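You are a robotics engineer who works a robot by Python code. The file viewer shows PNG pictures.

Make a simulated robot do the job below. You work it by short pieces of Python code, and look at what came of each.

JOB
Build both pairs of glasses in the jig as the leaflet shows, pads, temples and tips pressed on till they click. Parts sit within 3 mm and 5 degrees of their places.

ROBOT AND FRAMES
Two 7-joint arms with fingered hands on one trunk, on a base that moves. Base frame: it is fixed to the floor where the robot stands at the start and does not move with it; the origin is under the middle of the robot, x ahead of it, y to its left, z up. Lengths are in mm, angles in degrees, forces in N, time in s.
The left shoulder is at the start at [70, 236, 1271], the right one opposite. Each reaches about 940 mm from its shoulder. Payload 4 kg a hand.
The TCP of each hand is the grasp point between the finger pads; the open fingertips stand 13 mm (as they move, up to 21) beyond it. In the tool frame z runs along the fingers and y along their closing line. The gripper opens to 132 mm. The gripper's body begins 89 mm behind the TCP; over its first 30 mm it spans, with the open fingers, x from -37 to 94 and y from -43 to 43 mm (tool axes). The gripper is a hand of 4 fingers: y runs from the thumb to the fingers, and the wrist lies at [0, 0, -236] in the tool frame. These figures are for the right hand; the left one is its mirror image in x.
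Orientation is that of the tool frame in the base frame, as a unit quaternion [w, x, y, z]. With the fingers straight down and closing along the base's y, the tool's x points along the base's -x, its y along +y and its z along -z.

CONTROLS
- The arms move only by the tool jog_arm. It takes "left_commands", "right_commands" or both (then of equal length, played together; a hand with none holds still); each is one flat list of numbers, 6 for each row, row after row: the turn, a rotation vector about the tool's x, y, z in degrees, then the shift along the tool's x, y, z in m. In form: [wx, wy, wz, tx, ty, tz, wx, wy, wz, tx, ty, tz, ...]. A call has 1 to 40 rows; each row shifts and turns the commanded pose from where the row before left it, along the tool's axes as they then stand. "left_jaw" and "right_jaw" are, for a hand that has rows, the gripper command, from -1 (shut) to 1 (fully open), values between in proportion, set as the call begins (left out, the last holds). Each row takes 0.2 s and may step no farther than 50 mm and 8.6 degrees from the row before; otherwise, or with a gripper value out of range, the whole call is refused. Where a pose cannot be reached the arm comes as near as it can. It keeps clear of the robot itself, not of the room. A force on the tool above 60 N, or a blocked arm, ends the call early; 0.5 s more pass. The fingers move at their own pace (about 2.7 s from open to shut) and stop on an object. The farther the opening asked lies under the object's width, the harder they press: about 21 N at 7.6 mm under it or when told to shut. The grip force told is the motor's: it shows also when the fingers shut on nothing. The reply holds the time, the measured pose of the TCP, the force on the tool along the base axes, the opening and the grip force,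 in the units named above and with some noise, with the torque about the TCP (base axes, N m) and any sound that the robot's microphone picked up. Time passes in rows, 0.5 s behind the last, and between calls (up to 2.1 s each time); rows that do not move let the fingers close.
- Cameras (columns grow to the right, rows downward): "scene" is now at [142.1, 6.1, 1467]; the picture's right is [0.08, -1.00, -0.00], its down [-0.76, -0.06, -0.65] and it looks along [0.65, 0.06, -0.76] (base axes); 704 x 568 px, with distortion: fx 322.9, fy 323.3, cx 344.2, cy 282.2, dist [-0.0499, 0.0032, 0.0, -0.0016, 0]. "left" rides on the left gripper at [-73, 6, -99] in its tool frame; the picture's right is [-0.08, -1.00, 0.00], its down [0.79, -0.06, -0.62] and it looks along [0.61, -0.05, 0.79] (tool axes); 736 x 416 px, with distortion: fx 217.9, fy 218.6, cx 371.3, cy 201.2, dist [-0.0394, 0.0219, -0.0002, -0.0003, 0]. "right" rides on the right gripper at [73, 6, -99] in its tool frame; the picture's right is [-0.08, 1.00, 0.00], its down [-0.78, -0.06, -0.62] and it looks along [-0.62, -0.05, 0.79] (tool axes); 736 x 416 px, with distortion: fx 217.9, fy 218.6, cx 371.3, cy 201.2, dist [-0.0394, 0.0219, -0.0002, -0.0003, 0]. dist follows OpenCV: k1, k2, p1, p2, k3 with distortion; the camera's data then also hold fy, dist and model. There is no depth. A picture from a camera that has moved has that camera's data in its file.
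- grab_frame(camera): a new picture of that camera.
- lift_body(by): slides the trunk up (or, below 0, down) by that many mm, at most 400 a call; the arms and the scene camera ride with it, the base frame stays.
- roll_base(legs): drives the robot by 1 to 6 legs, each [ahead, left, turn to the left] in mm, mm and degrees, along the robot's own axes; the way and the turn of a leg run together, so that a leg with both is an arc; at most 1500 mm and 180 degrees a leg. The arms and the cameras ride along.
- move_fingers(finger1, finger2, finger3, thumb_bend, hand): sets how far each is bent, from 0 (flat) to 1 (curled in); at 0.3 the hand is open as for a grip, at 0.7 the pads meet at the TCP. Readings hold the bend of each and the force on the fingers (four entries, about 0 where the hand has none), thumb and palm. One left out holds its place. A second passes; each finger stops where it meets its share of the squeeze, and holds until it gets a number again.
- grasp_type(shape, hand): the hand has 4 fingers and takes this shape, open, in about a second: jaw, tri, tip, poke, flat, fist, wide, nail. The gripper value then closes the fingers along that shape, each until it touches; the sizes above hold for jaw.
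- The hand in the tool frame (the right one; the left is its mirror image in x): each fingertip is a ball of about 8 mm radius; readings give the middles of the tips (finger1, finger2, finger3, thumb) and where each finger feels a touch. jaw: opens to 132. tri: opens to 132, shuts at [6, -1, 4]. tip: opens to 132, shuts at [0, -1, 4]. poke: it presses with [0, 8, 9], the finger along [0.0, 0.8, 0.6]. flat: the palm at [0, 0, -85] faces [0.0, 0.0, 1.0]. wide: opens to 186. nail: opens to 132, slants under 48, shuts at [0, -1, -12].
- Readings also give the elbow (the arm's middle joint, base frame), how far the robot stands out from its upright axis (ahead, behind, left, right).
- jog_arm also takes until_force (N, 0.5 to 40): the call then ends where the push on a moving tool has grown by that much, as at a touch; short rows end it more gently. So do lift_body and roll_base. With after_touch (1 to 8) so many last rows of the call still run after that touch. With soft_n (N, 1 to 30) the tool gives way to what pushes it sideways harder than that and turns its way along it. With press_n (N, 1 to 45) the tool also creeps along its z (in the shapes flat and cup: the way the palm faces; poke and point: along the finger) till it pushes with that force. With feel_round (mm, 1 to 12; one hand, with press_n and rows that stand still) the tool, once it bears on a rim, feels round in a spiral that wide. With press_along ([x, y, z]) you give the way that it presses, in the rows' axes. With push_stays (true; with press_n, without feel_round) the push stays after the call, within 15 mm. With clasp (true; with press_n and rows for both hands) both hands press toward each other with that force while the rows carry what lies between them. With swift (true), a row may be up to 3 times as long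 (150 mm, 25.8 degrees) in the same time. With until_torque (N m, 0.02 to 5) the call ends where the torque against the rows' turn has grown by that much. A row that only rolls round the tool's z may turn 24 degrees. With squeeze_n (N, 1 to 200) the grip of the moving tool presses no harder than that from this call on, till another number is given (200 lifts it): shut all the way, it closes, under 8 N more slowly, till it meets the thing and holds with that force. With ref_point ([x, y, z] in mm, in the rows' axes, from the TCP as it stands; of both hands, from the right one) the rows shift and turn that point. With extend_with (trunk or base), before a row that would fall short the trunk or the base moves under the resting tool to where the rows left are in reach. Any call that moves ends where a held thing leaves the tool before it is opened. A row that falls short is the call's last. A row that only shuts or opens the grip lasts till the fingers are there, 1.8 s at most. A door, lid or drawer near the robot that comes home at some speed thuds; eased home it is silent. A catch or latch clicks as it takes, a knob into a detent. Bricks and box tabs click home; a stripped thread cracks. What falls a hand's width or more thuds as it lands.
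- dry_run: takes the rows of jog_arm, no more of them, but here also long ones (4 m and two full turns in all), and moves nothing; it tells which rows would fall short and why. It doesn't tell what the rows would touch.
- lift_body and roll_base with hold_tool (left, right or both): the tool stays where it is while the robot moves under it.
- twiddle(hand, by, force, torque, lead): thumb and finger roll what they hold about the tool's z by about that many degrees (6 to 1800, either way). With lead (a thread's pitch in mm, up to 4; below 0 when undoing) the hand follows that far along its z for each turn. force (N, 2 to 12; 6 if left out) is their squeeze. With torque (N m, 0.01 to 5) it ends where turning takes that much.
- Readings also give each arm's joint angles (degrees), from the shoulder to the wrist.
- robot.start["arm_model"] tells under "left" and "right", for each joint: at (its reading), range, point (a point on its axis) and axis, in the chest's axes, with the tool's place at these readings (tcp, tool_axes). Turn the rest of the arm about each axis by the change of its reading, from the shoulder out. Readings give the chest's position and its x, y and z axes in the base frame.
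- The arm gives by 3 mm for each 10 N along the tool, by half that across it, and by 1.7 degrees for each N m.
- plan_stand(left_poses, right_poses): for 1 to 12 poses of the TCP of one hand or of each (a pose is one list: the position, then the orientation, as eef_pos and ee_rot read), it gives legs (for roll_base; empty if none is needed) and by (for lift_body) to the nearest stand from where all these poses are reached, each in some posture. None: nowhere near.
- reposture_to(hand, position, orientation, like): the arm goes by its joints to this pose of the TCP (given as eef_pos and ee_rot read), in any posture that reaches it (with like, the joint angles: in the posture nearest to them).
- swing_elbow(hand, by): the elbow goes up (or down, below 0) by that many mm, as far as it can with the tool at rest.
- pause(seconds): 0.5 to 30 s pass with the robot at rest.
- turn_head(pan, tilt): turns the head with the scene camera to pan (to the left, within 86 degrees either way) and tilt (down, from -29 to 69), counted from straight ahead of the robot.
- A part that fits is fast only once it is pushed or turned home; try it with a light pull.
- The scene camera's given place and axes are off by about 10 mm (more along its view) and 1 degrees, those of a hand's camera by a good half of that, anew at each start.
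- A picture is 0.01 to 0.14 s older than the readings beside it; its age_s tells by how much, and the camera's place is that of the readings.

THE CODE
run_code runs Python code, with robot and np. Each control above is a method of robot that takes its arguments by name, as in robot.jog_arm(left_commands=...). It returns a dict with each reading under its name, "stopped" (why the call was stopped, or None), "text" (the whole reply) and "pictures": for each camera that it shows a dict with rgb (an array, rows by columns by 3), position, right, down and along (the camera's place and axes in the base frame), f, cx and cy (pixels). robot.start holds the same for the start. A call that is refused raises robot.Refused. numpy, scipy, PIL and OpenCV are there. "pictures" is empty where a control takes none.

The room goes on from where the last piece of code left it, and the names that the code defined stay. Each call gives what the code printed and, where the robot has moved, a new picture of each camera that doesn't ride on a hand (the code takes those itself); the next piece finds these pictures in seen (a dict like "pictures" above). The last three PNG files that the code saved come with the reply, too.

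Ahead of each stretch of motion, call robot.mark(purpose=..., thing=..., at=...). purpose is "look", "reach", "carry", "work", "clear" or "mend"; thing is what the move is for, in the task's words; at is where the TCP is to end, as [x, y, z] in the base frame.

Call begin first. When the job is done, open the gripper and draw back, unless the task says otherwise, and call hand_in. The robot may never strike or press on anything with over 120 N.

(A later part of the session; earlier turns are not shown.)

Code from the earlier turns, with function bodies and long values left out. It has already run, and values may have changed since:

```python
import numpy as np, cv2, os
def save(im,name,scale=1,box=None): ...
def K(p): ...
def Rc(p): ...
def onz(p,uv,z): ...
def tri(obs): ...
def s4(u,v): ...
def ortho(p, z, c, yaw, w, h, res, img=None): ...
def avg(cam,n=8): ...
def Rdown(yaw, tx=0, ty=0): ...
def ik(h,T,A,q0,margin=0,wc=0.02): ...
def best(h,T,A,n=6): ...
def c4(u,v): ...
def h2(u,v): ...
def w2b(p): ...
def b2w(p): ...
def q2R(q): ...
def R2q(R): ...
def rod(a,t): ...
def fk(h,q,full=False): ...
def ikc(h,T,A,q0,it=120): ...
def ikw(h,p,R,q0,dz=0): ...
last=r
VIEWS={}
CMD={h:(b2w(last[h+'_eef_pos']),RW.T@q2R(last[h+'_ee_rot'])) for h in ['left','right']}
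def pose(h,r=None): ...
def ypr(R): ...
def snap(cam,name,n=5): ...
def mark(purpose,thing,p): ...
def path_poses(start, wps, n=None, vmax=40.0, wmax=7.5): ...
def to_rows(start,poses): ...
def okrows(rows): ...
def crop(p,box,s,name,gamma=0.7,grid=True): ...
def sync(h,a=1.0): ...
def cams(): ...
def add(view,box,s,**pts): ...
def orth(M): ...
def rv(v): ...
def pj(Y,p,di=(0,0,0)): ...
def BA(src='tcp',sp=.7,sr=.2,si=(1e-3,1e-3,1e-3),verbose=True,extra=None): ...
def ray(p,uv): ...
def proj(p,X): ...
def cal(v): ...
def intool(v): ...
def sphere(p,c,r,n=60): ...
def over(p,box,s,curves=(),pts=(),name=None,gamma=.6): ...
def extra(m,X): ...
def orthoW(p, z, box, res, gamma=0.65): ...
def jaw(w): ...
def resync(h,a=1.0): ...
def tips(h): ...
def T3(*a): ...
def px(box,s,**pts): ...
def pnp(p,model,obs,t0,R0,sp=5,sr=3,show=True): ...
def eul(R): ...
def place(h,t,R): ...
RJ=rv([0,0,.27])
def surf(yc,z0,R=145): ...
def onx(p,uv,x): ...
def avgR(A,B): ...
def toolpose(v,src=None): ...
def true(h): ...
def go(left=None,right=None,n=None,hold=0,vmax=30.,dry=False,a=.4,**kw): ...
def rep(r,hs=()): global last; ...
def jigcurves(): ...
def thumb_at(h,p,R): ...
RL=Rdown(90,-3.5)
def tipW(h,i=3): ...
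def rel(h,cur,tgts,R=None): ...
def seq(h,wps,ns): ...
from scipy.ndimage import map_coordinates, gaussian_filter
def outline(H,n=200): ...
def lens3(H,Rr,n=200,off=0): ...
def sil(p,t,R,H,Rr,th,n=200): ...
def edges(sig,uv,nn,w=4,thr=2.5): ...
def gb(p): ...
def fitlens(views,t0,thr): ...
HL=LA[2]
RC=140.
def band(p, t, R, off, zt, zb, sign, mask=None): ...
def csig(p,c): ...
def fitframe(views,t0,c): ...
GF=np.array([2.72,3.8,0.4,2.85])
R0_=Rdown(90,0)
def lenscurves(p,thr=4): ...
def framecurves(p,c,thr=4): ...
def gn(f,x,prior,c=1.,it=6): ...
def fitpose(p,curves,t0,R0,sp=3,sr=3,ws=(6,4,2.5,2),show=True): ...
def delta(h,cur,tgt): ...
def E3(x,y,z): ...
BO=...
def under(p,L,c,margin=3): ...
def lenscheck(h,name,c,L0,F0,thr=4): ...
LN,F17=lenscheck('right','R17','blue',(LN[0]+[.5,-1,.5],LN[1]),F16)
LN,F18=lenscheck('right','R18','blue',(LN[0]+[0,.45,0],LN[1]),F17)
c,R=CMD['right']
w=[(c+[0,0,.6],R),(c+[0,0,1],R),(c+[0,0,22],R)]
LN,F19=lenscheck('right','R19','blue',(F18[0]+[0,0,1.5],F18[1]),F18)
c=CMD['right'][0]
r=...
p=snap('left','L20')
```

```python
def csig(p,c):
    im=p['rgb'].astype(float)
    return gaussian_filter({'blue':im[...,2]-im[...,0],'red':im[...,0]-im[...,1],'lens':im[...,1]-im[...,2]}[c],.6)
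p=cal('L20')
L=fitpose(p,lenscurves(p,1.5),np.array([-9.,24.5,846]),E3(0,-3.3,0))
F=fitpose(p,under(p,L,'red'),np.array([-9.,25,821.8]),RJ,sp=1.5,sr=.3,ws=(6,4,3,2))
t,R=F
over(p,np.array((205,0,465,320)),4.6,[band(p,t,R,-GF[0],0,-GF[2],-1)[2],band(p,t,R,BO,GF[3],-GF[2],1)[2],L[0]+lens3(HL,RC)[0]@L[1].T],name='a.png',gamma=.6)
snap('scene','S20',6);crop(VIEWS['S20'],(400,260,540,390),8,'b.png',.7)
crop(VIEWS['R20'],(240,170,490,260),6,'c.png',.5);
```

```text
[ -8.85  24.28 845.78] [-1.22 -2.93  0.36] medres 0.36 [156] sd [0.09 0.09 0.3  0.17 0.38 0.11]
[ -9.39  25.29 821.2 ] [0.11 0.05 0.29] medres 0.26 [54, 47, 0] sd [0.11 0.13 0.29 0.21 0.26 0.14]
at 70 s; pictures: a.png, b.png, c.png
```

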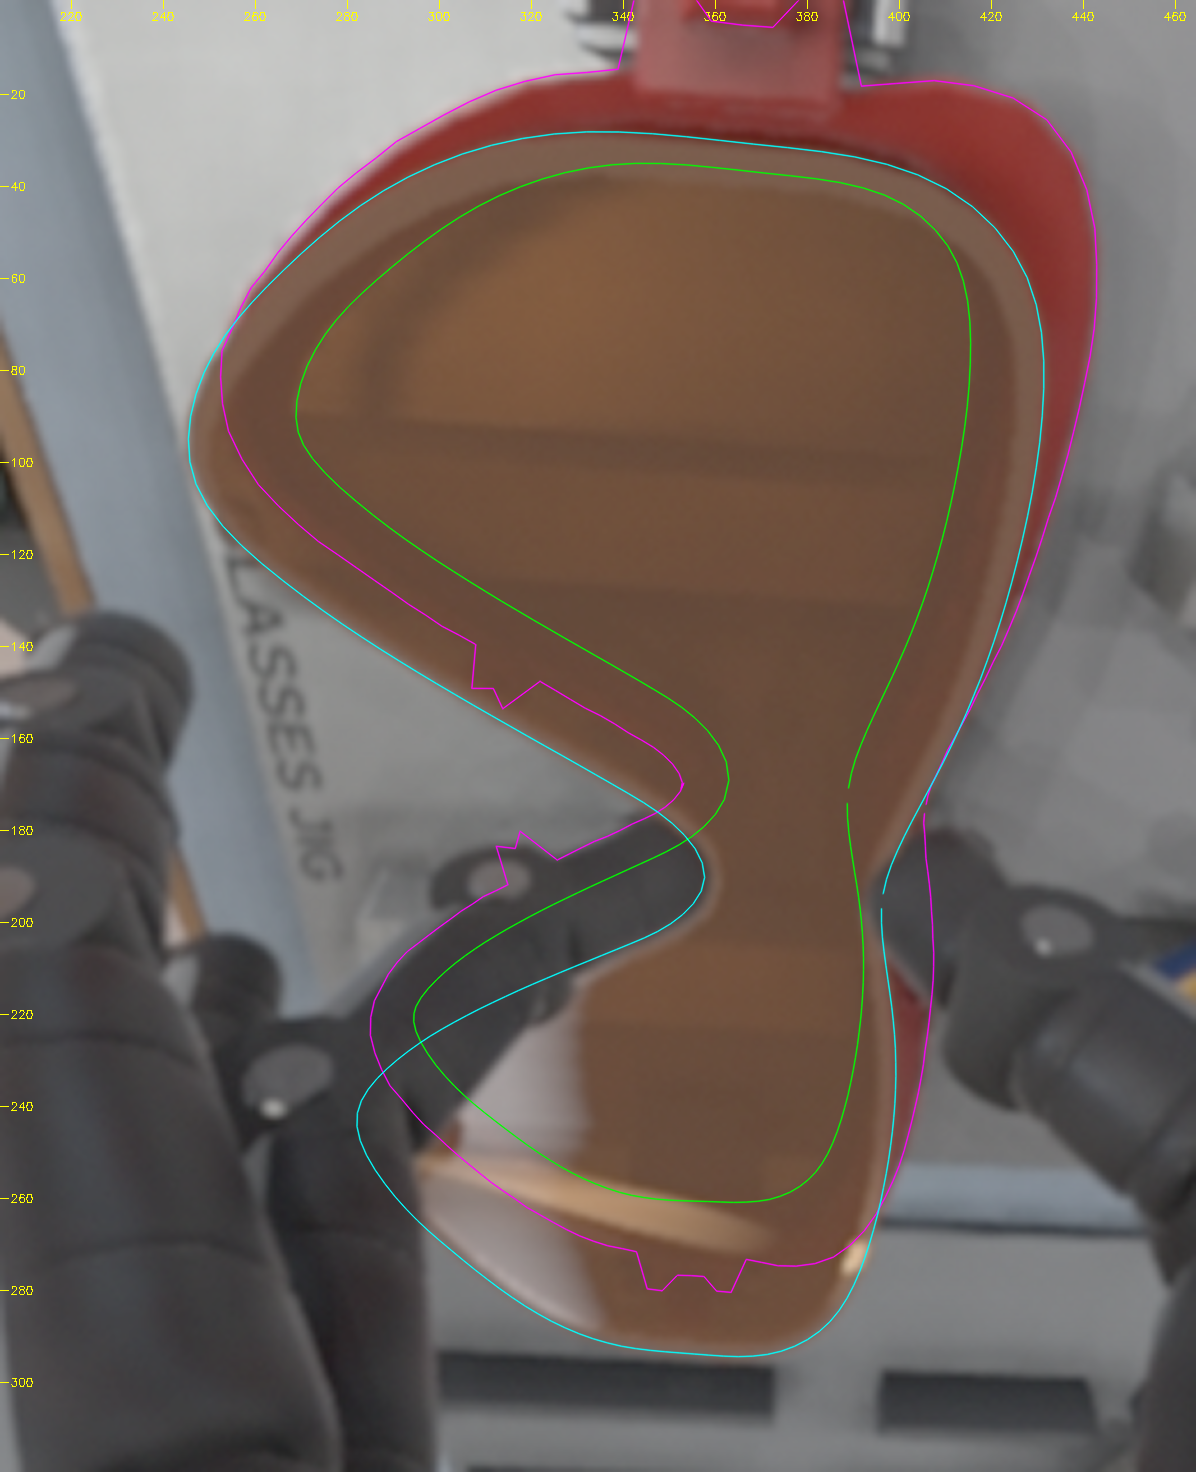

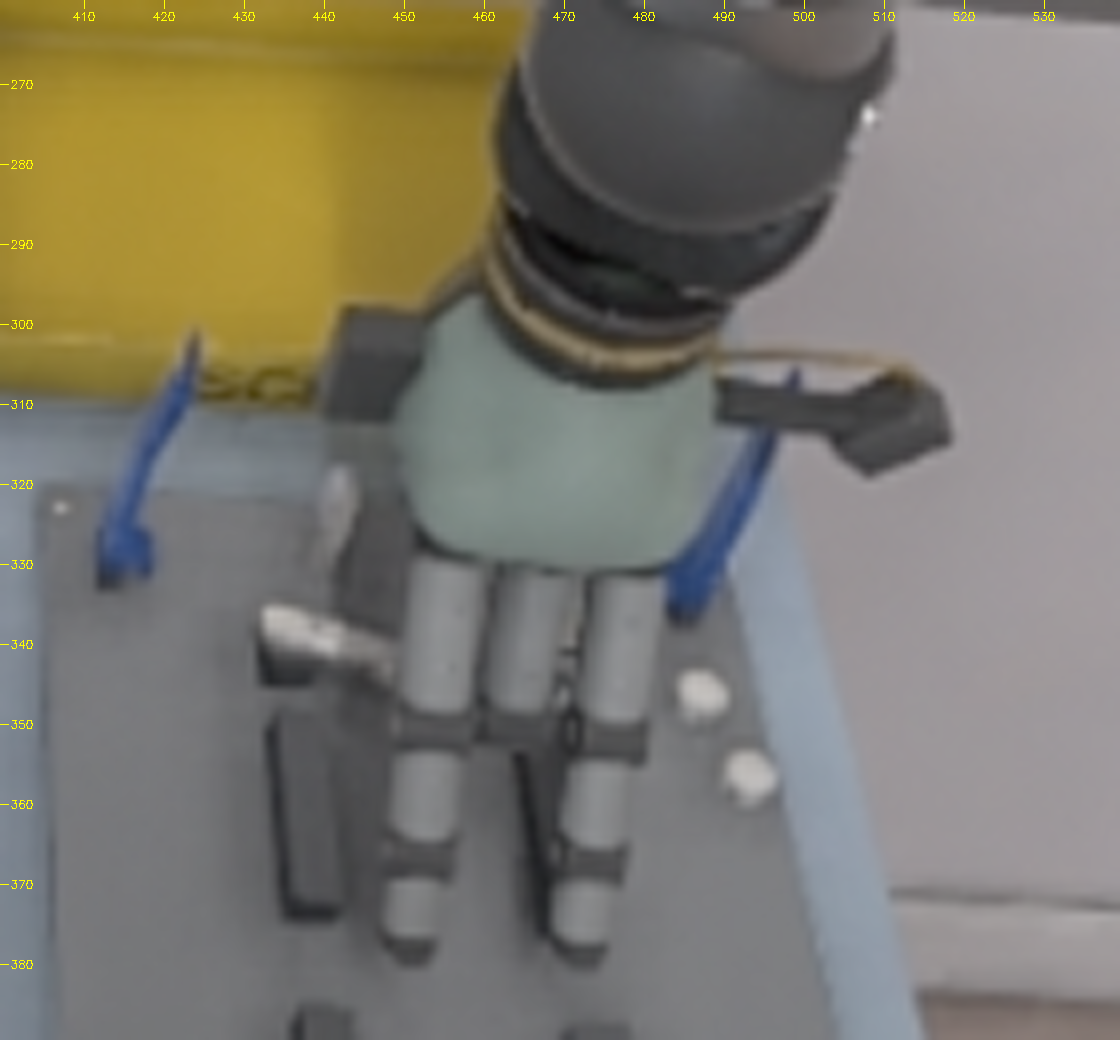

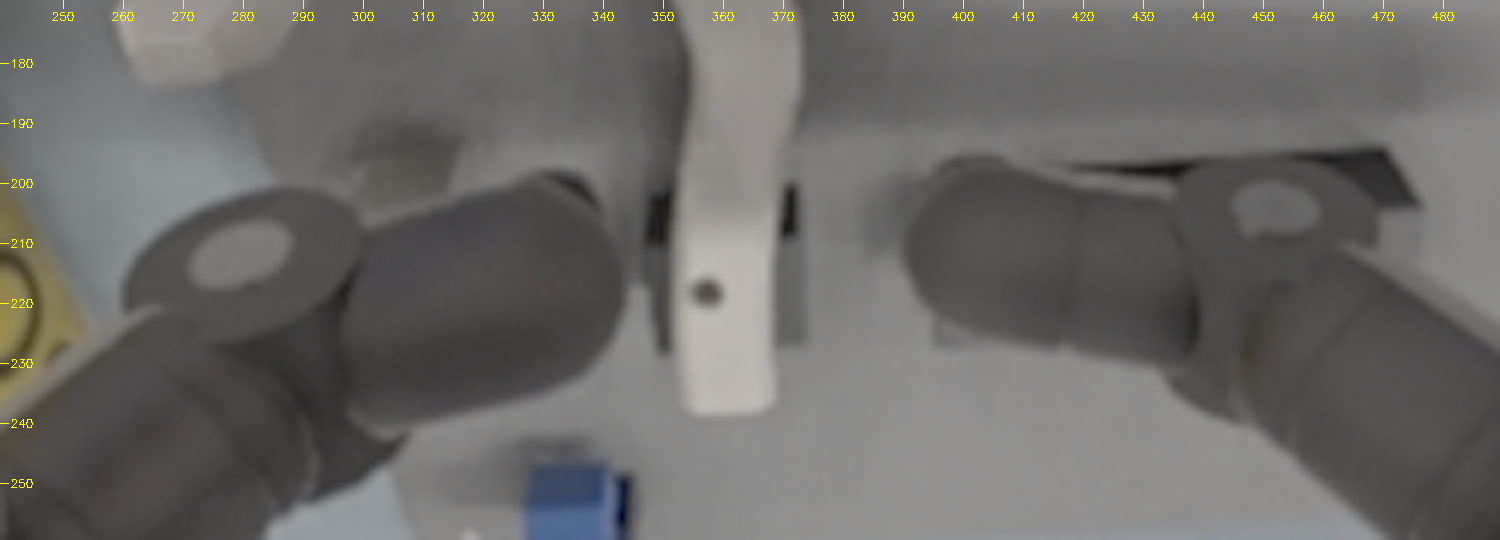

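```python
_Qd,_Nd=outline(HL,1000);_m=(_Qd[:,0]>-8)&(np.abs(_Qd[:,1])<52);_o=np.argsort(_Qd[_m,1]);BQ=_Qd[_m][_o];BN=_Nd[_m][_o]
def barpts(g):
    fr,re,hl=g[:3];ys=np.linspace(-hl+1.5,hl-1.5,40);out=[];nrm=[]
    def edge(off):
        E=BQ+BN*off;return lambda y:np.interp(y,E[:,1],E[:,0])
    for off,s in [(fr,-1),(re,1)]:
        e=edge(off);out.append(np.c_[e(ys),ys]);d=(e(ys+1)-e(ys-1))/2;n=np.c_[np.ones(40),-d]*s;nrm.append(n/np.linalg.norm(n,axis=1)[:,None])
    for s in [1,-1]:
        xs=np.linspace(edge(fr)(hl)+2,edge(re)(hl)-2,8);out.append(np.c_[xs,np.full(8,s*hl)]);nrm.append(np.tile([0,s],(8,1)))
    a=np.linspace(0,2*np.pi,12,endpoint=False)
    for s in [1,-1]:
        c=np.c_[np.cos(a),np.sin(a)];out.append([g[3],s*g[4]]+g[5]*c);nrm.append(-c)
    return np.vstack(out),np.vstack(nrm)
def on_surf(Q): return np.c_[Q,RC-np.sqrt(RC*RC-Q[:,1]**2)]
def flat_curve(p,t,R,Q,N,fz=on_surf):
    uv=proj(p,t+fz(Q)@R.T);tg=proj(p,t+fz(Q+.1*N[:,::-1]*[-1,1])@R.T)-uv
    nn=np.c_[tg[:,1],-tg[:,0]];nn/=np.linalg.norm(nn,axis=1)[:,None]
    sg=np.sign(((proj(p,t+fz(Q+.1*N)@R.T)-uv)*nn).sum(1));return uv,nn*sg[:,None]
def lumi(p,s=.6): return gaussian_filter(p['rgb'].astype(float).mean(2),s)
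GB=np.array([-3.8,8.2,45.8,10.3,30.2,1.9])
vs=['R3','R10','R12','R13','R14','R20'];ps=[cal(v) for v in vs];sg=[lumi(p) for p in ps]
t0=np.array([100.5,-213.5,819.3]);x=np.zeros(12+3*len(vs))
for w in [4,3,2]:
    E=[]
    for p,s,d in zip(ps,sg,x[12:].reshape(-1,3)):
        uv,nn=flat_curve(p,t0+x[:3]+d,rv(x[3:6]),*barpts(GB+x[6:12]));e,ok=edges(s,uv,nn,w,5);E.append((e,nn,ok))
    f=lambda x:np.concatenate([((flat_curve(p,t0+x[:3]+d,rv(x[3:6]),*barpts(GB+x[6:12]))[0]-e)*nn).sum(1)*ok for p,d,(e,nn,ok) in zip(ps,x[12:].reshape(-1,3),E)])
    x,r0,sd=gn(f,x,np.r_[3,3,3,2,2,2,1,1,1,.01,1,1,np.full(3*len(vs),.5)],c=w/4,it=3)
with np.printoptions(precision=2): print(t0+x[:3],x[3:6],GB+x[6:12],x[12:].reshape(-1,3),np.median(np.abs(r0[r0!=0])))
GB=GB+x[6:12];BAR=(t0+x[:3]+x[-3:],rv(x[3:6]))
Q,N=barpts(GB);X=BAR[0]+on_surf(Q)@BAR[1].T
over(cal('R20'),np.array((310,90,400,250)),7,[X[:40],X[40:80],X[80:88],X[88:96],X[96:108],X[108:]],name='a.png');
print(onx(intool('R20'),(279.5,211.7),10.5),onx(intool('R20'),(452,203.8),10.5))
```

```text
[ 100.38 -213.12  819.15] [-0.03 -0.52 -0.12] [-4.07  7.64 46.43 10.3  30.26  2.03] [[ 0.16 -0.06 -0.01]
 [-0.13  0.07 -0.17]
 [-0.19 -0.58 -0.24]
 [-0.28  0.28 -0.35]
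 [-0.1  -0.    0.15]
 [ 0.55  0.31  0.61]] 0.19820612752174838
[ 10.5 -39.7 -18.6] [ 10.5  39.8 -20. ]
at 70 s; pictures: a.png
```

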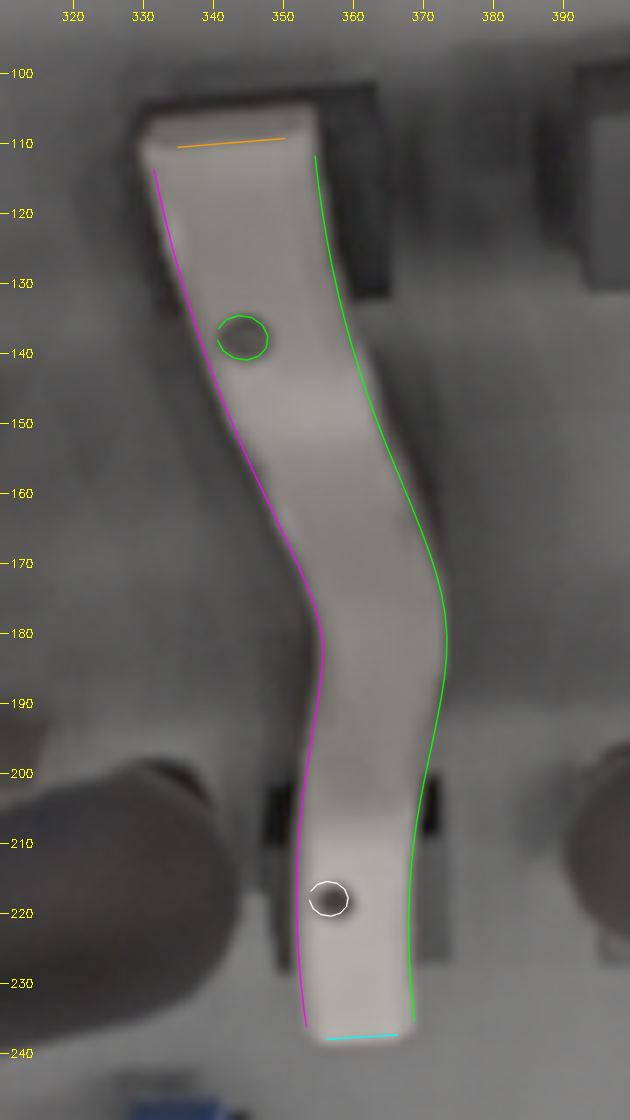

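```python
def mid(h): T=np.array(last[h+'_fingertips']);return (T[1]+T[3])/2
def to_mid(h,p,R):
    t,Rt=true(h);return CMD[h][0]+(np.array(p,float)-R@mid(h)-t),R@Rt.T@CMD[h][1] if False else R
wl=delta('left',L,(np.array([-9.35,25.3,836.0]),E3(-.3,-3.6,.3)))
RB=Rdown(90,-5.5)
wr=[to_mid('right',(102.7,-212.8,836),RB),to_mid('right',(102.7,-212.8,822.6),RB)]
r=go(left=wl,right=wr,n=7,hold=1,until_force=3,a=0)
def lenscheck(h,name,c,L0,F0,thr=4):
    snap(h,name);p=cal(name)
    L=fitpose(p,lenscurves(p,thr),*L0)
    F=fitpose(p,under(p,L,c),F0[0],F0[1],sp=1.5,sr=.25,ws=(6,4,3,2))
    t,R=F;box=(280,0,540,320) if h=='right' else (205,0,465,320)
    over(p,np.array(box),4.6,[band(p,t,R,-GF[0],0,-GF[2],-1)[2],band(p,t,R,BO,GF[3],-GF[2],1)[2],L[0]+lens3(HL,RC)[0]@L[1].T],name='a.png',gamma=.6)
    with np.printoptions(precision=2): print('lens-frame',L[0]-F[0],eul(F[1].T@L[1]))
    return L,F
L,F=lenscheck('left','L21','red',(np.array([-9.35,25.3,836.0]),E3(-.3,-3.6,.3)),F,1.5)
snap('right','R21');p=cal('R21')
def barfit(p,B0,sign=1,thr=4,**kw):
    Q,N=barpts(GB);s=lumi(p);N=N.copy()
    if sign<0: N[:96]*=-1
    return fitpose(p,lambda p,t,R:[flat_curve(p,t,R,Q,N)+(s,thr,True)],*B0,**kw)
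def barcurves(B):
    X=B[0]+on_surf(barpts(GB)[0])@B[1].T;return [X[:40],X[40:80],X[80:88],X[88:96],X[96:108],X[108:]]
B=barfit(p,BAR,sp=1.5,sr=.3)
T=p['tool'][0]+np.array(p['tips'])@p['tool'][1].T
over(p,np.array((270,100,480,300)),6,barcurves(B)+[sphere(p,T[1],8),sphere(p,T[3],9)],name='b.png');
```

```text
t 72.2 stopped stopped in row 8 (left hand): the force on the tool changed by as much as was asked; the commanded pose now lies on the row's line, as far along as the tool got
  left [-21.8  25.1 841. ] [89.8  0.5 -0.6] F [ 0.  -0.3 -0.9] M [-44.5   4.5  30. ] w 20.0 g 7.8 ff [0.0, 7.6, 0.0, 0.1, 7.1, 0.1] q [  91.   15. -113.  106.  -68.   -6.   -1.]
    tips [  0.8  17.2   4.7  -0.4 -19.7   2.7] W [-39.   24.4 836.2  -2.1  25.5 838.5] spare [78.4  3.6 77.5  4. ]
  right [  99.2 -211.5  814.2] [89.9 -5.2 -0. ] F [0.5 0.4 0.7] M [ 29.3 -20.9   0. ] w 23.9 g 0.1 ff [0.0, 0.0, 0.0, 0.1, 0.0, 0.0] q [  92.   25. -122.   81.  -62.   11.  -34.]
    tips [  0.   18.6 -10.9   0.2 -22.2 -13.6] W [  81.7 -211.5  826.8  122.6 -211.7  825.8] spare [100.   -8.8 101.8 -11.6]
[ -9.44  25.07 837.38] [-0.3  -4.04  0.3 ] medres 0.34 [159] sd [0.08 0.08 0.29 0.16 0.37 0.11]
[ -9.61  23.93 821.47] [0.18 0.04 0.3 ] medres 0.36 [80, 65, 0] sd [0.09 0.1  0.23 0.17 0.21 0.11]
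lens-frame [ 0.18  1.14 15.91] [-0.48 -4.08  0.01]
[ 100.52 -213.68  819.29] [ 0.02 -0.54 -0.12] medres 0.3 [115] sd [0.08 0.25 0.41 0.27 0.3  0.14]
at 72 s; pictures: scene, a.png, b.png
```

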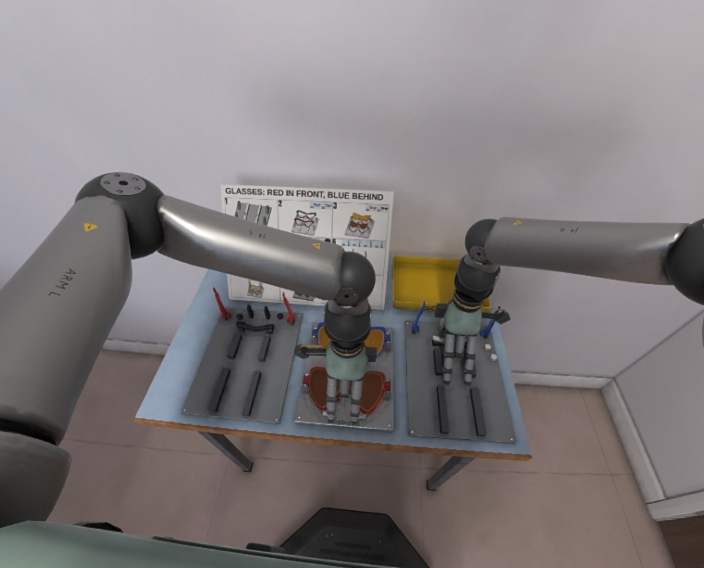

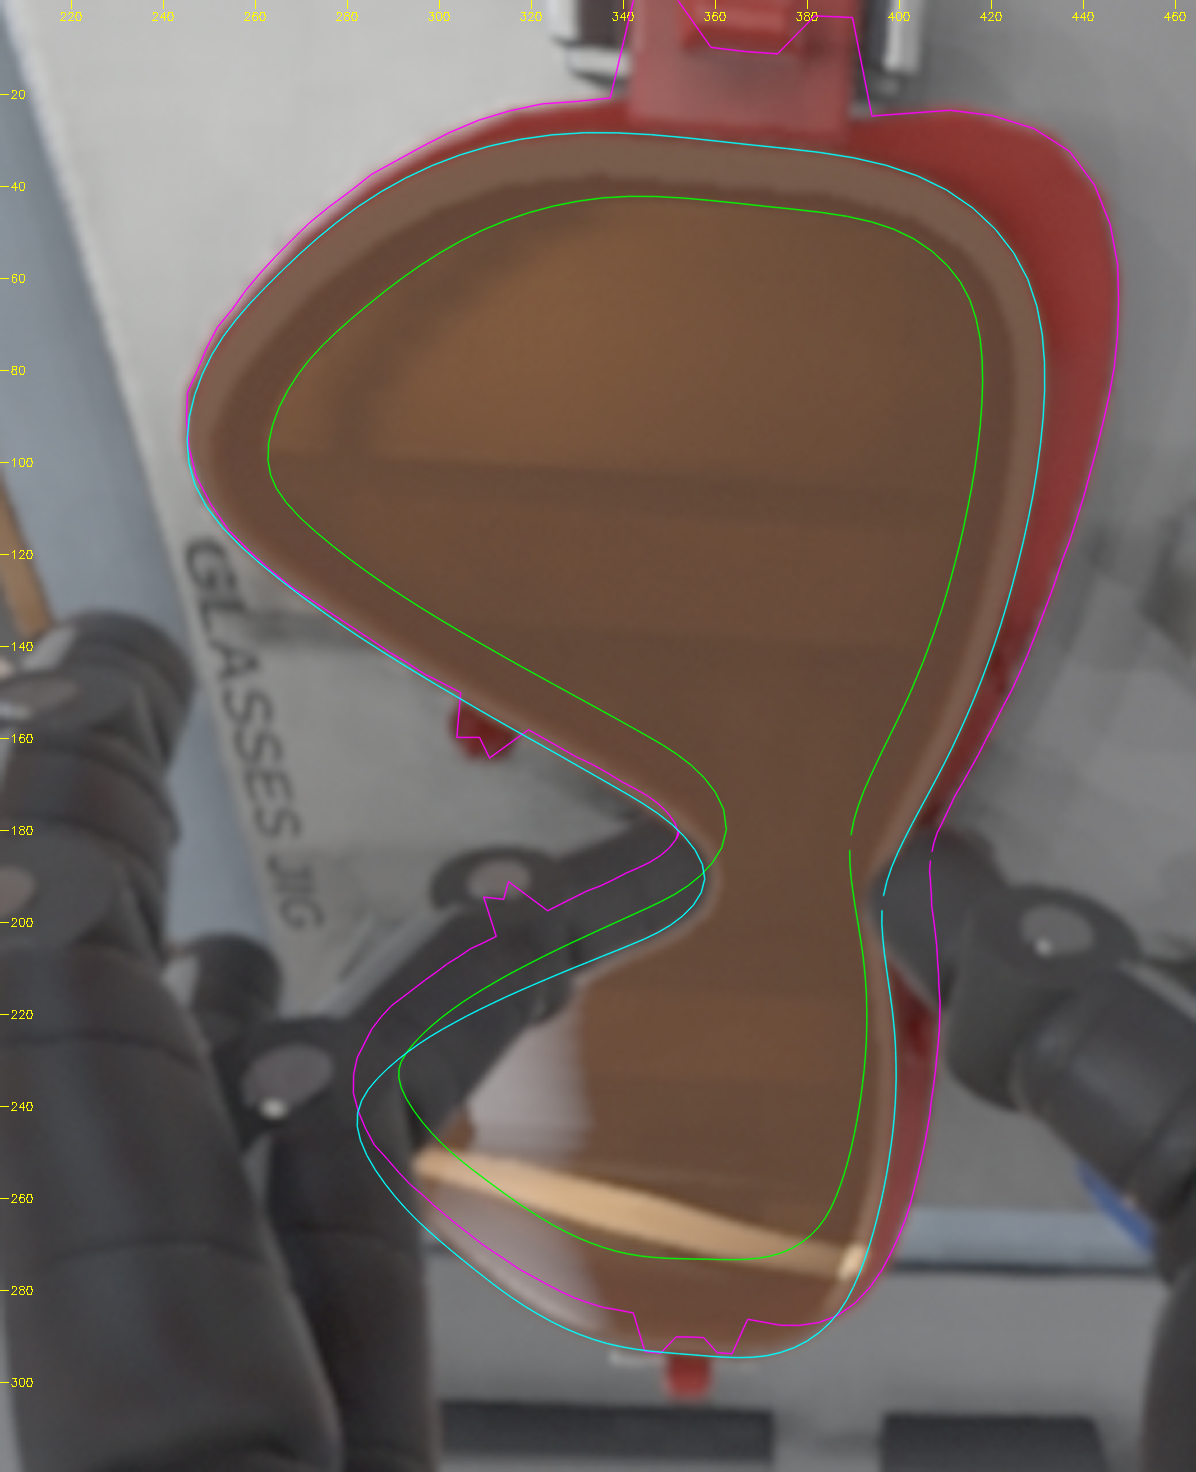

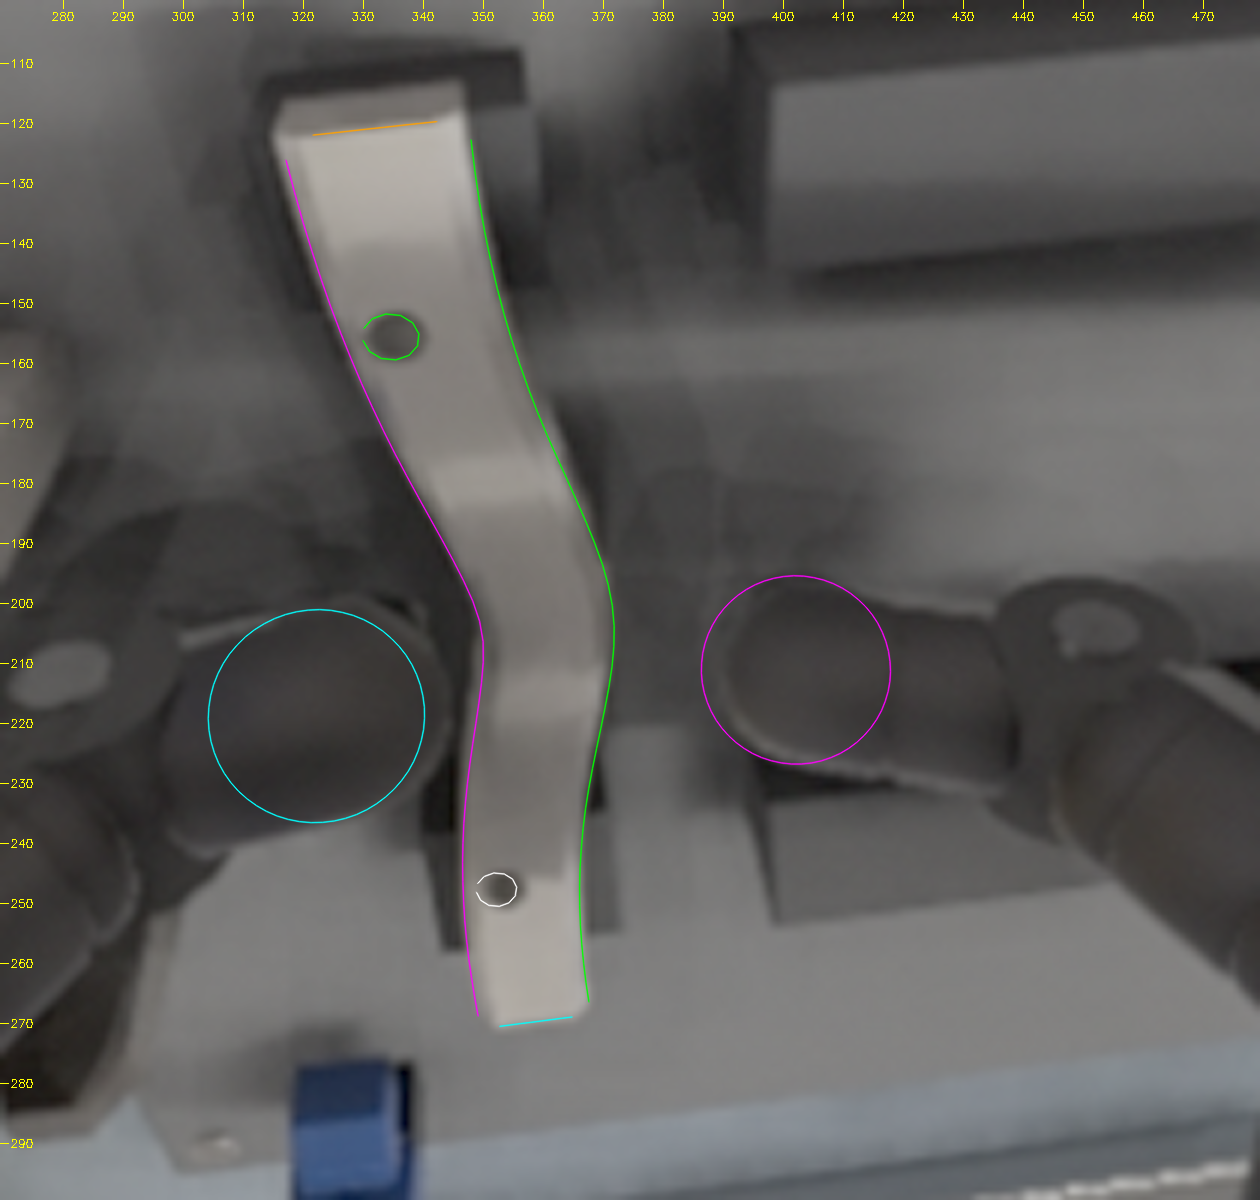

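```python
cl,Rl=CMD['left'];cr,Rr=CMD['right']
r=go(left=(cl+[-.15,-1.0,0],Rl),right=(cr+[1.7,-2.0,-4],Rr),n=2,hold=1,a=0)
L,F=lenscheck('left','L22','red',(L[0]+[0,-1,0],L[1]),F,1.5)
snap('right','R22');p=cal('R22')
B=barfit(p,B,sp=1.5,sr=.3)
T=p['tool'][0]+np.array(p['tips'])@p['tool'][1].T
over(p,np.array((270,100,480,300)),6,barcurves(B)+[sphere(p,T[1],8),sphere(p,T[3],9)],name='b.png');
```

```text
t 73.7 stopped None
  err [ 0.9 -0.4 -0.9] [-0.2  0.   0.2]
  left [-20.5  24.2 840.2] [89.7  0.4 -0.6] F [-0.1  0.6  1.3] M [-29.3  20.9  10. ] w 20.0 g 8.5 ff [0.0, 9.9, 0.0, 0.0, 7.5, 0.1] q [  91.   15. -113.  106.  -68.   -6.   -1.]
    tips [  0.8  17.2   4.7  -0.4 -19.7   2.7] W [-37.6  23.5 835.3  -0.8  24.5 837.6] spare [78.4  3.6 77.5  4. ]
  err [-0.2  1.1  1.8] [-0.1  0.3 -0. ]
  right [ 100.7 -212.7  812. ] [89.9 -5.2 -0. ] F [-0.1  0.3  0.4] M [ 15.1  16.5 -40. ] w 23.9 g 0.0 ff [0.0, 0.0, 0.1, 0.0, 0.0, 0.1] q [  92.   25. -122.   80.  -62.   11.  -34.]
    tips [  0.   18.6 -10.9   0.2 -22.2 -13.6] W [  83.2 -212.7  824.5  124.1 -212.9  823.5] spare [ 97.9  -8.1 101.8 -11.6]
[ -8.06  24.1  836.61] [-0.18 -4.04  0.18] medres 0.35 [163] sd [0.08 0.08 0.29 0.16 0.37 0.11]
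[ -8.35  24.68 820.8 ] [0.24 0.06 0.28] medres 0.3 [71, 72, 0] sd [0.09 0.1  0.21 0.17 0.21 0.11]
lens-frame [ 0.28 -0.58 15.81] [-0.42 -4.11 -0.08]
[  99.84 -212.99  819.41] [ 0.08 -0.56 -0.07] medres 0.35 [120] sd [0.08 0.27 0.41 0.27 0.3  0.13]
at 74 s; pictures: scene, a.png, b.png
```

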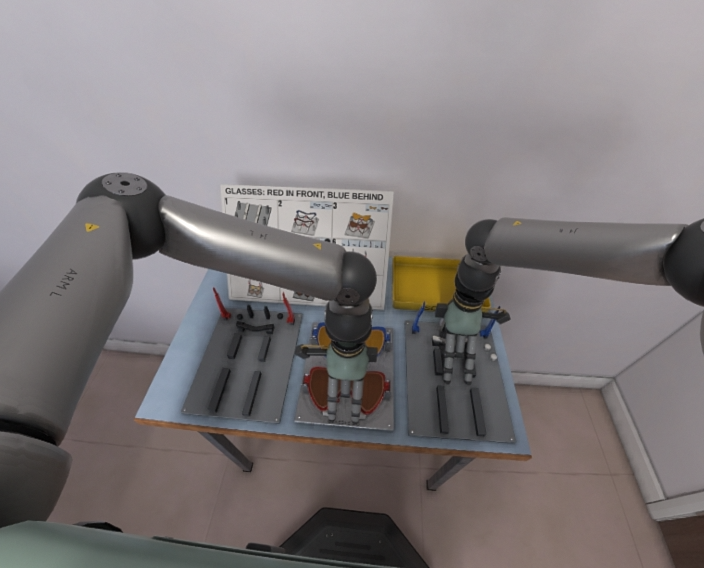

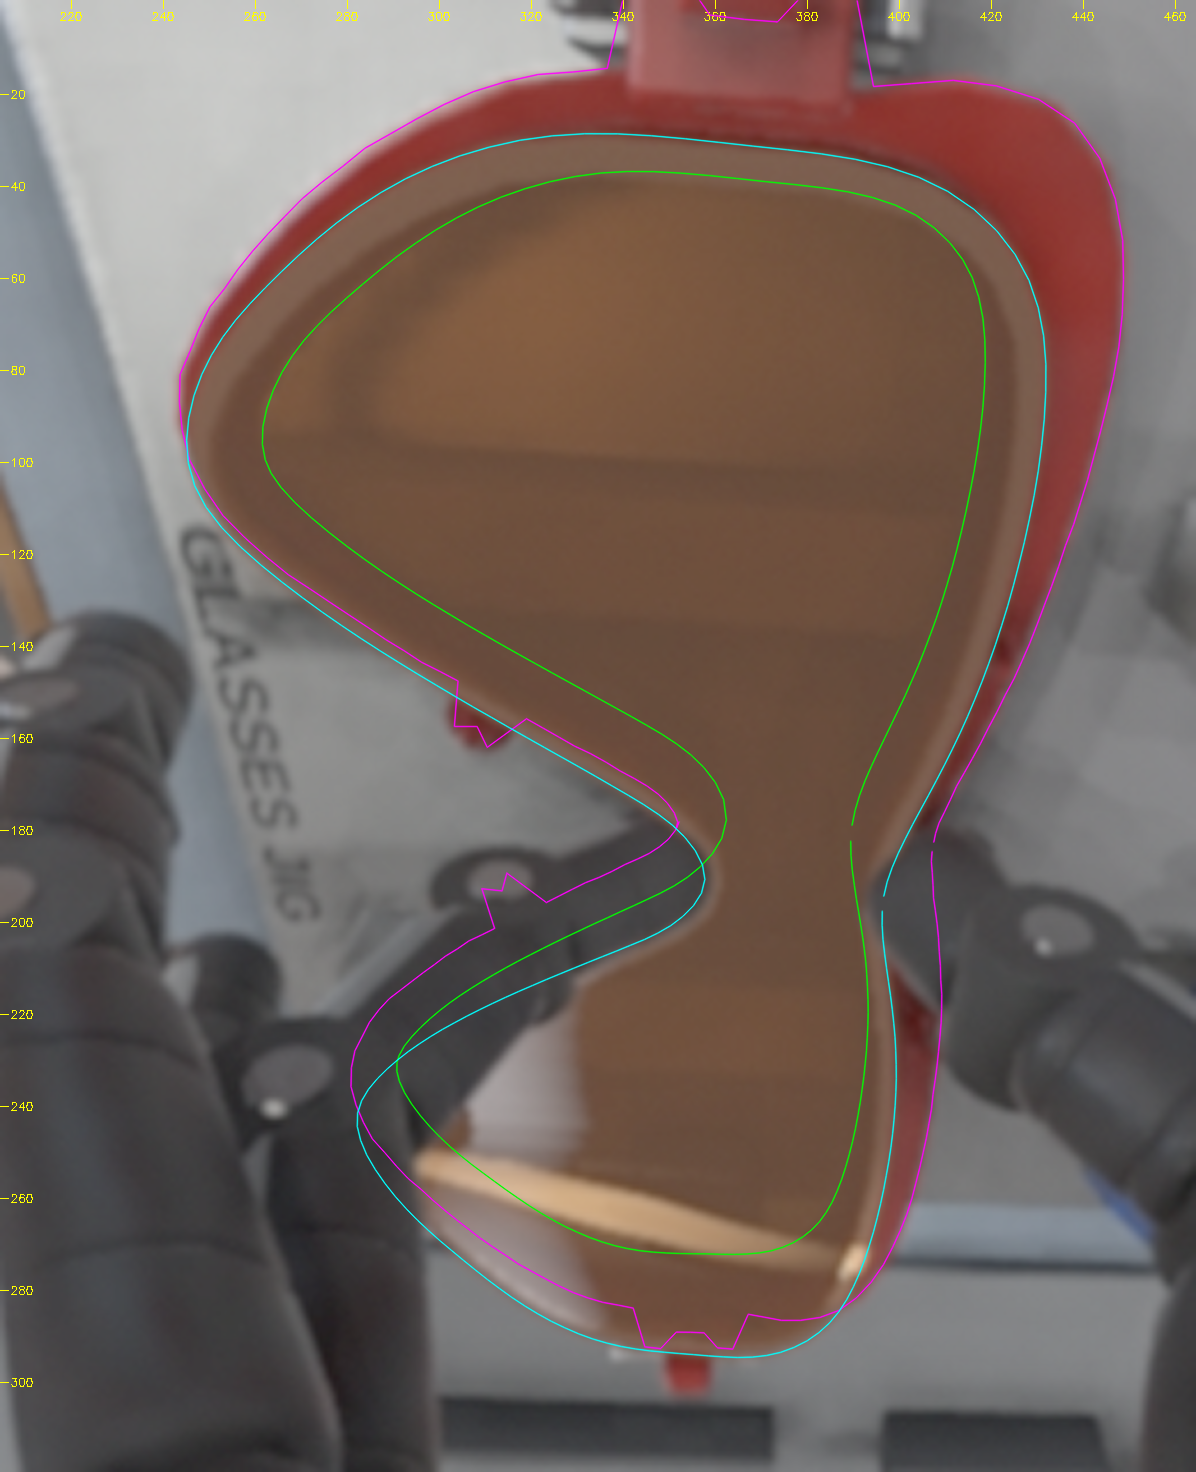

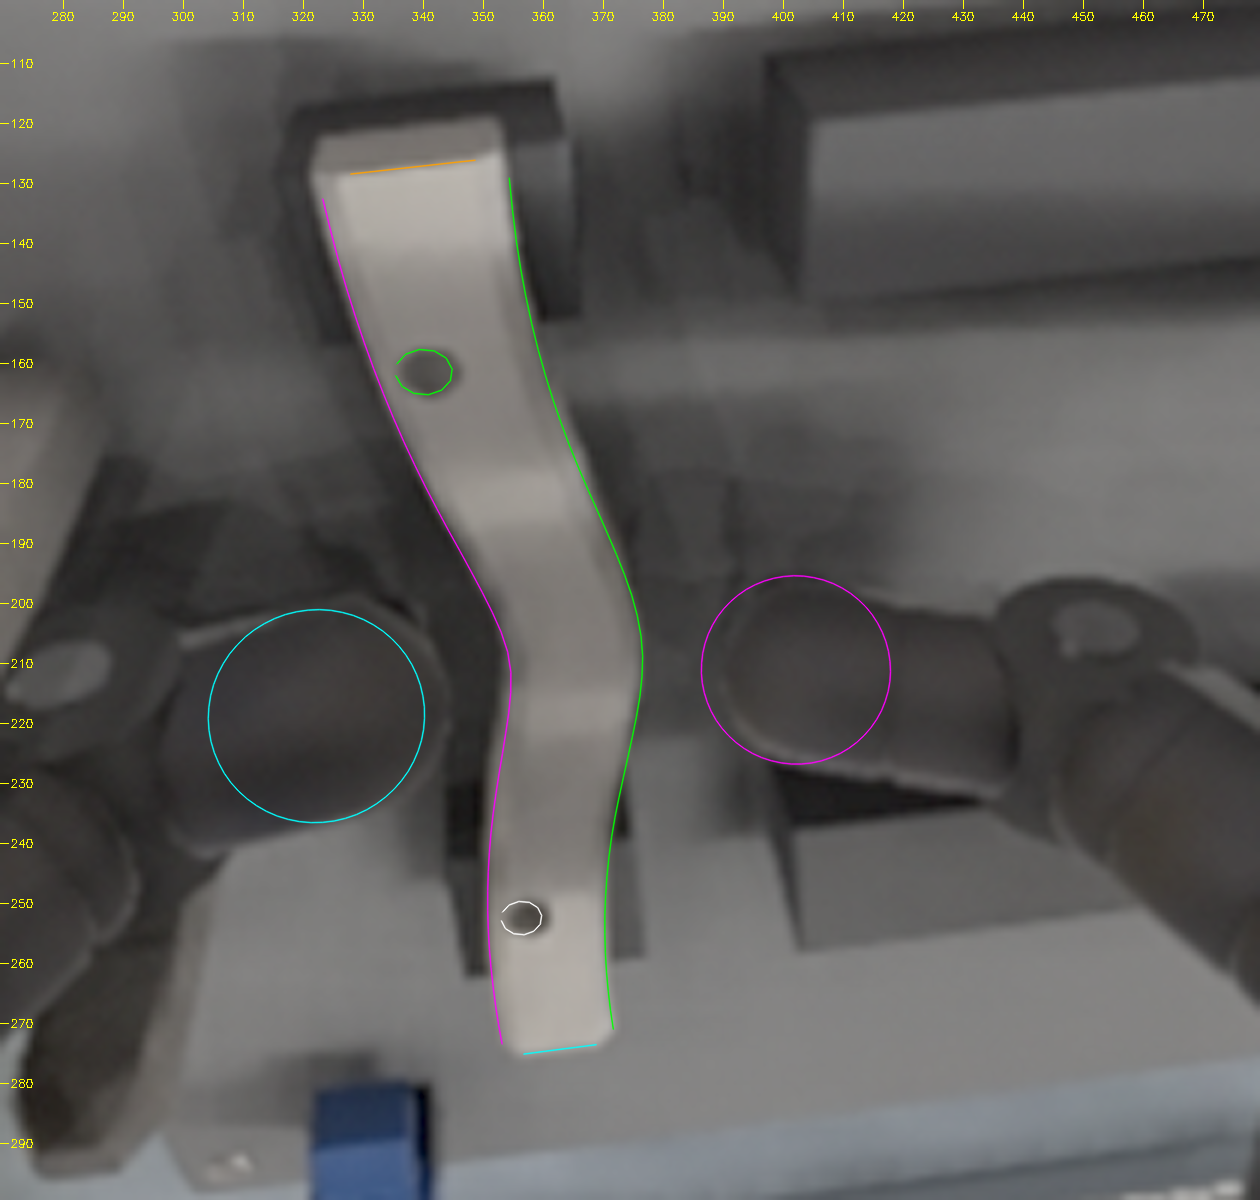

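```python
cl,Rl=CMD['left'];cr,Rr=CMD['right']
r=go(left=(cl+[-.15,.55,0.1],Rl),right=(cr+[-.3,0,-2.0],Rr),n=1,hold=1,a=0)
L,F=lenscheck('left','L23','red',(L[0]+[0,.5,0],L[1]),F,1.5)
snap('right','R23');p=cal('R23')
B=barfit(p,B,sp=1.5,sr=.3)
T=p['tool'][0]+np.array(p['tips'])@p['tool'][1].T
print(T[[1,3]]-B[0])
os.remove('a.png')
```

```text
t 74.3 stopped None
  err [ 1.1 -0.9 -1. ] [-0.2  0.   0.2]
  left [-20.5  24.2 840.2] [89.7  0.4 -0.6] F [-0.1 -0.9  2. ] M [-23.6  33.8  10. ] w 20.0 g 7.3 ff [0.0, 10.3, 0.0, 0.1, 7.4, 0.1] q [  90.   15. -113.  106.  -68.   -6.   -1.]
    tips [  0.8  17.2   4.7  -0.4 -19.7   2.7] W [-37.7  23.6 835.3  -0.8  24.6 837.6] spare [78.4  3.6 77.5  4. ]
  err [-0.1  1.5  1.3] [-0.1  0.4 -0. ]
  right [ 100.6 -212.3  809.5] [89.9 -5.1 -0. ] F [-0.6 -0.6 -1. ] M [-29.3  20.9  10. ] w 23.9 g 0.1 ff [0.0, 0.1, 0.1, 0.1, 0.0, 0.1] q [  92.   25. -122.   80.  -62.   11.  -34.]
    tips [  0.   18.6 -10.9   0.2 -22.2 -13.6] W [  83.  -212.2  822.   123.9 -212.5  821.1] spare [ 97.9  -8.1 101.8 -11.6]
[ -8.06  24.17 836.59] [-0.19 -3.98  0.17] medres 0.36 [161] sd [0.08 0.08 0.28 0.16 0.35 0.11]
[ -8.25  24.77 820.56] [0.3  0.06 0.29] medres 0.28 [65, 72, 0] sd [0.09 0.11 0.22 0.17 0.21 0.11]
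lens-frame [ 0.19 -0.6  16.03] [-0.49 -4.04 -0.1 ]
[ 100.8  -212.91  819.19] [ 0.12 -0.58 -0.09] medres 0.34 [117] sd [0.08 0.27 0.4  0.26 0.3  0.14]
[[-17.8   0.7   2.8]
 [ 23.1   0.4   1.9]]
at 74 s; pictures: scene
```

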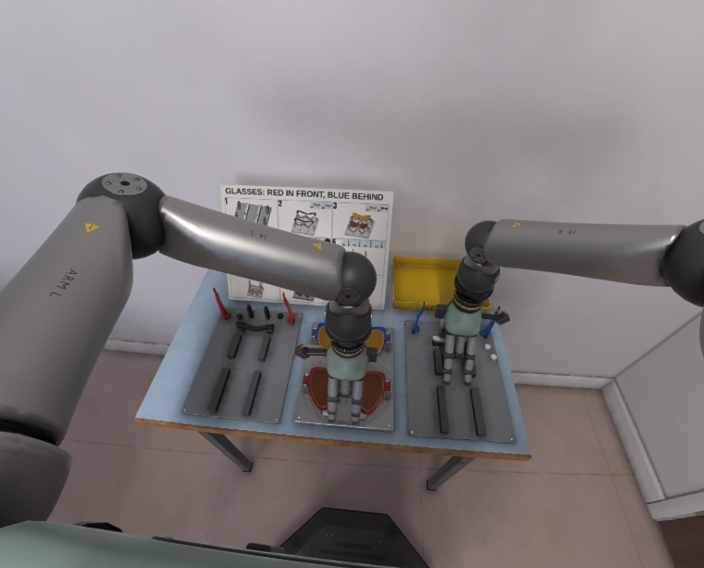

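```python
cl,Rl=CMD['left'];cr,Rr=CMD['right']
r=go(left=(cl+[0,0,.9],Rl),right=(cr+[0,-.3,0],Rr),n=1,hold=4,a=0,right_jaw=-1,squeeze_n=8)
print(r['right_bend'])
L,F=lenscheck('left','L24','red',(L[0]+[0,.5,0],L[1]),F,1.5)
snap('right','R24');p=cal('R24')
B=barfit(p,B,sp=1.5,sr=1.5)
T=p['tool'][0]+np.array(p['tips'])@p['tool'][1].T
print(T[[1,3]]-B[0]);os.remove('a.png')
over(p,np.array((270,100,560,300)),5,barcurves(B)+[sphere(p,T[1],8),sphere(p,T[3],9)],name='b.png');
```

```text
t 76.2 stopped None
  err [-0.9 -0.  -0.4] [-0.2  0.1  0.2]
  left [-22.4  25.1 841.6] [89.8  0.5 -0.6] F [0.3 0.3 0.4] M [-44.5   4.5 -10. ] w 20.0 g 8.2 ff [0.0, 7.7, 0.1, 0.1, 7.1, 0.1] q [  91.   15. -113.  106.  -68.   -6.   -1.]
    tips [  0.8  17.2   4.7  -0.4 -19.7   2.7] W [-39.6  24.4 836.8  -2.7  25.5 839.1] spare [78.4  3.6 77.5  4. ]
  err [0.  1.3 1.3] [-0.1  0.4 -0. ]
  right [ 100.6 -212.7  809.5] [89.9 -5.1 -0. ] F [-0.2 -0.2  0.3] M [-17.4 -38.7  20. ] w 6.6 g 8.1 ff [0.1, 6.4, 0.0, 0.0, 6.4, 0.0] q [  92.   25. -122.   80.  -62.   11.  -34.]
    tips [  0.3   9.7 -11.2   0.3 -15.5 -13.2] W [  92.  -213.   821.5  117.2 -213.   821.3] spare [88.7 -2.1 85.1  1.4]
[0.14, 0.74, 0.18, 0.89]
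[-10.05  25.02 837.95] [-0.32 -4.3   0.24] medres 0.33 [160] sd [0.08 0.09 0.31 0.16 0.39 0.11]
[ -9.8   24.64 821.54] [0.34 0.08 0.34] medres 0.3 [64, 66, 0] sd [0.1  0.11 0.24 0.18 0.21 0.11]
lens-frame [-0.25  0.38 16.42] [-0.66 -4.37 -0.07]
[  99.34 -212.96  819.66] [ 0.39 -0.43 -0.19] medres 0.36 [98] sd [0.12 0.47 0.71 0.56 1.23 0.17]
[[-7.4 -0.1  1.8]
 [17.9 -0.1  1.6]]
at 76 s; pictures: scene, b.png
```

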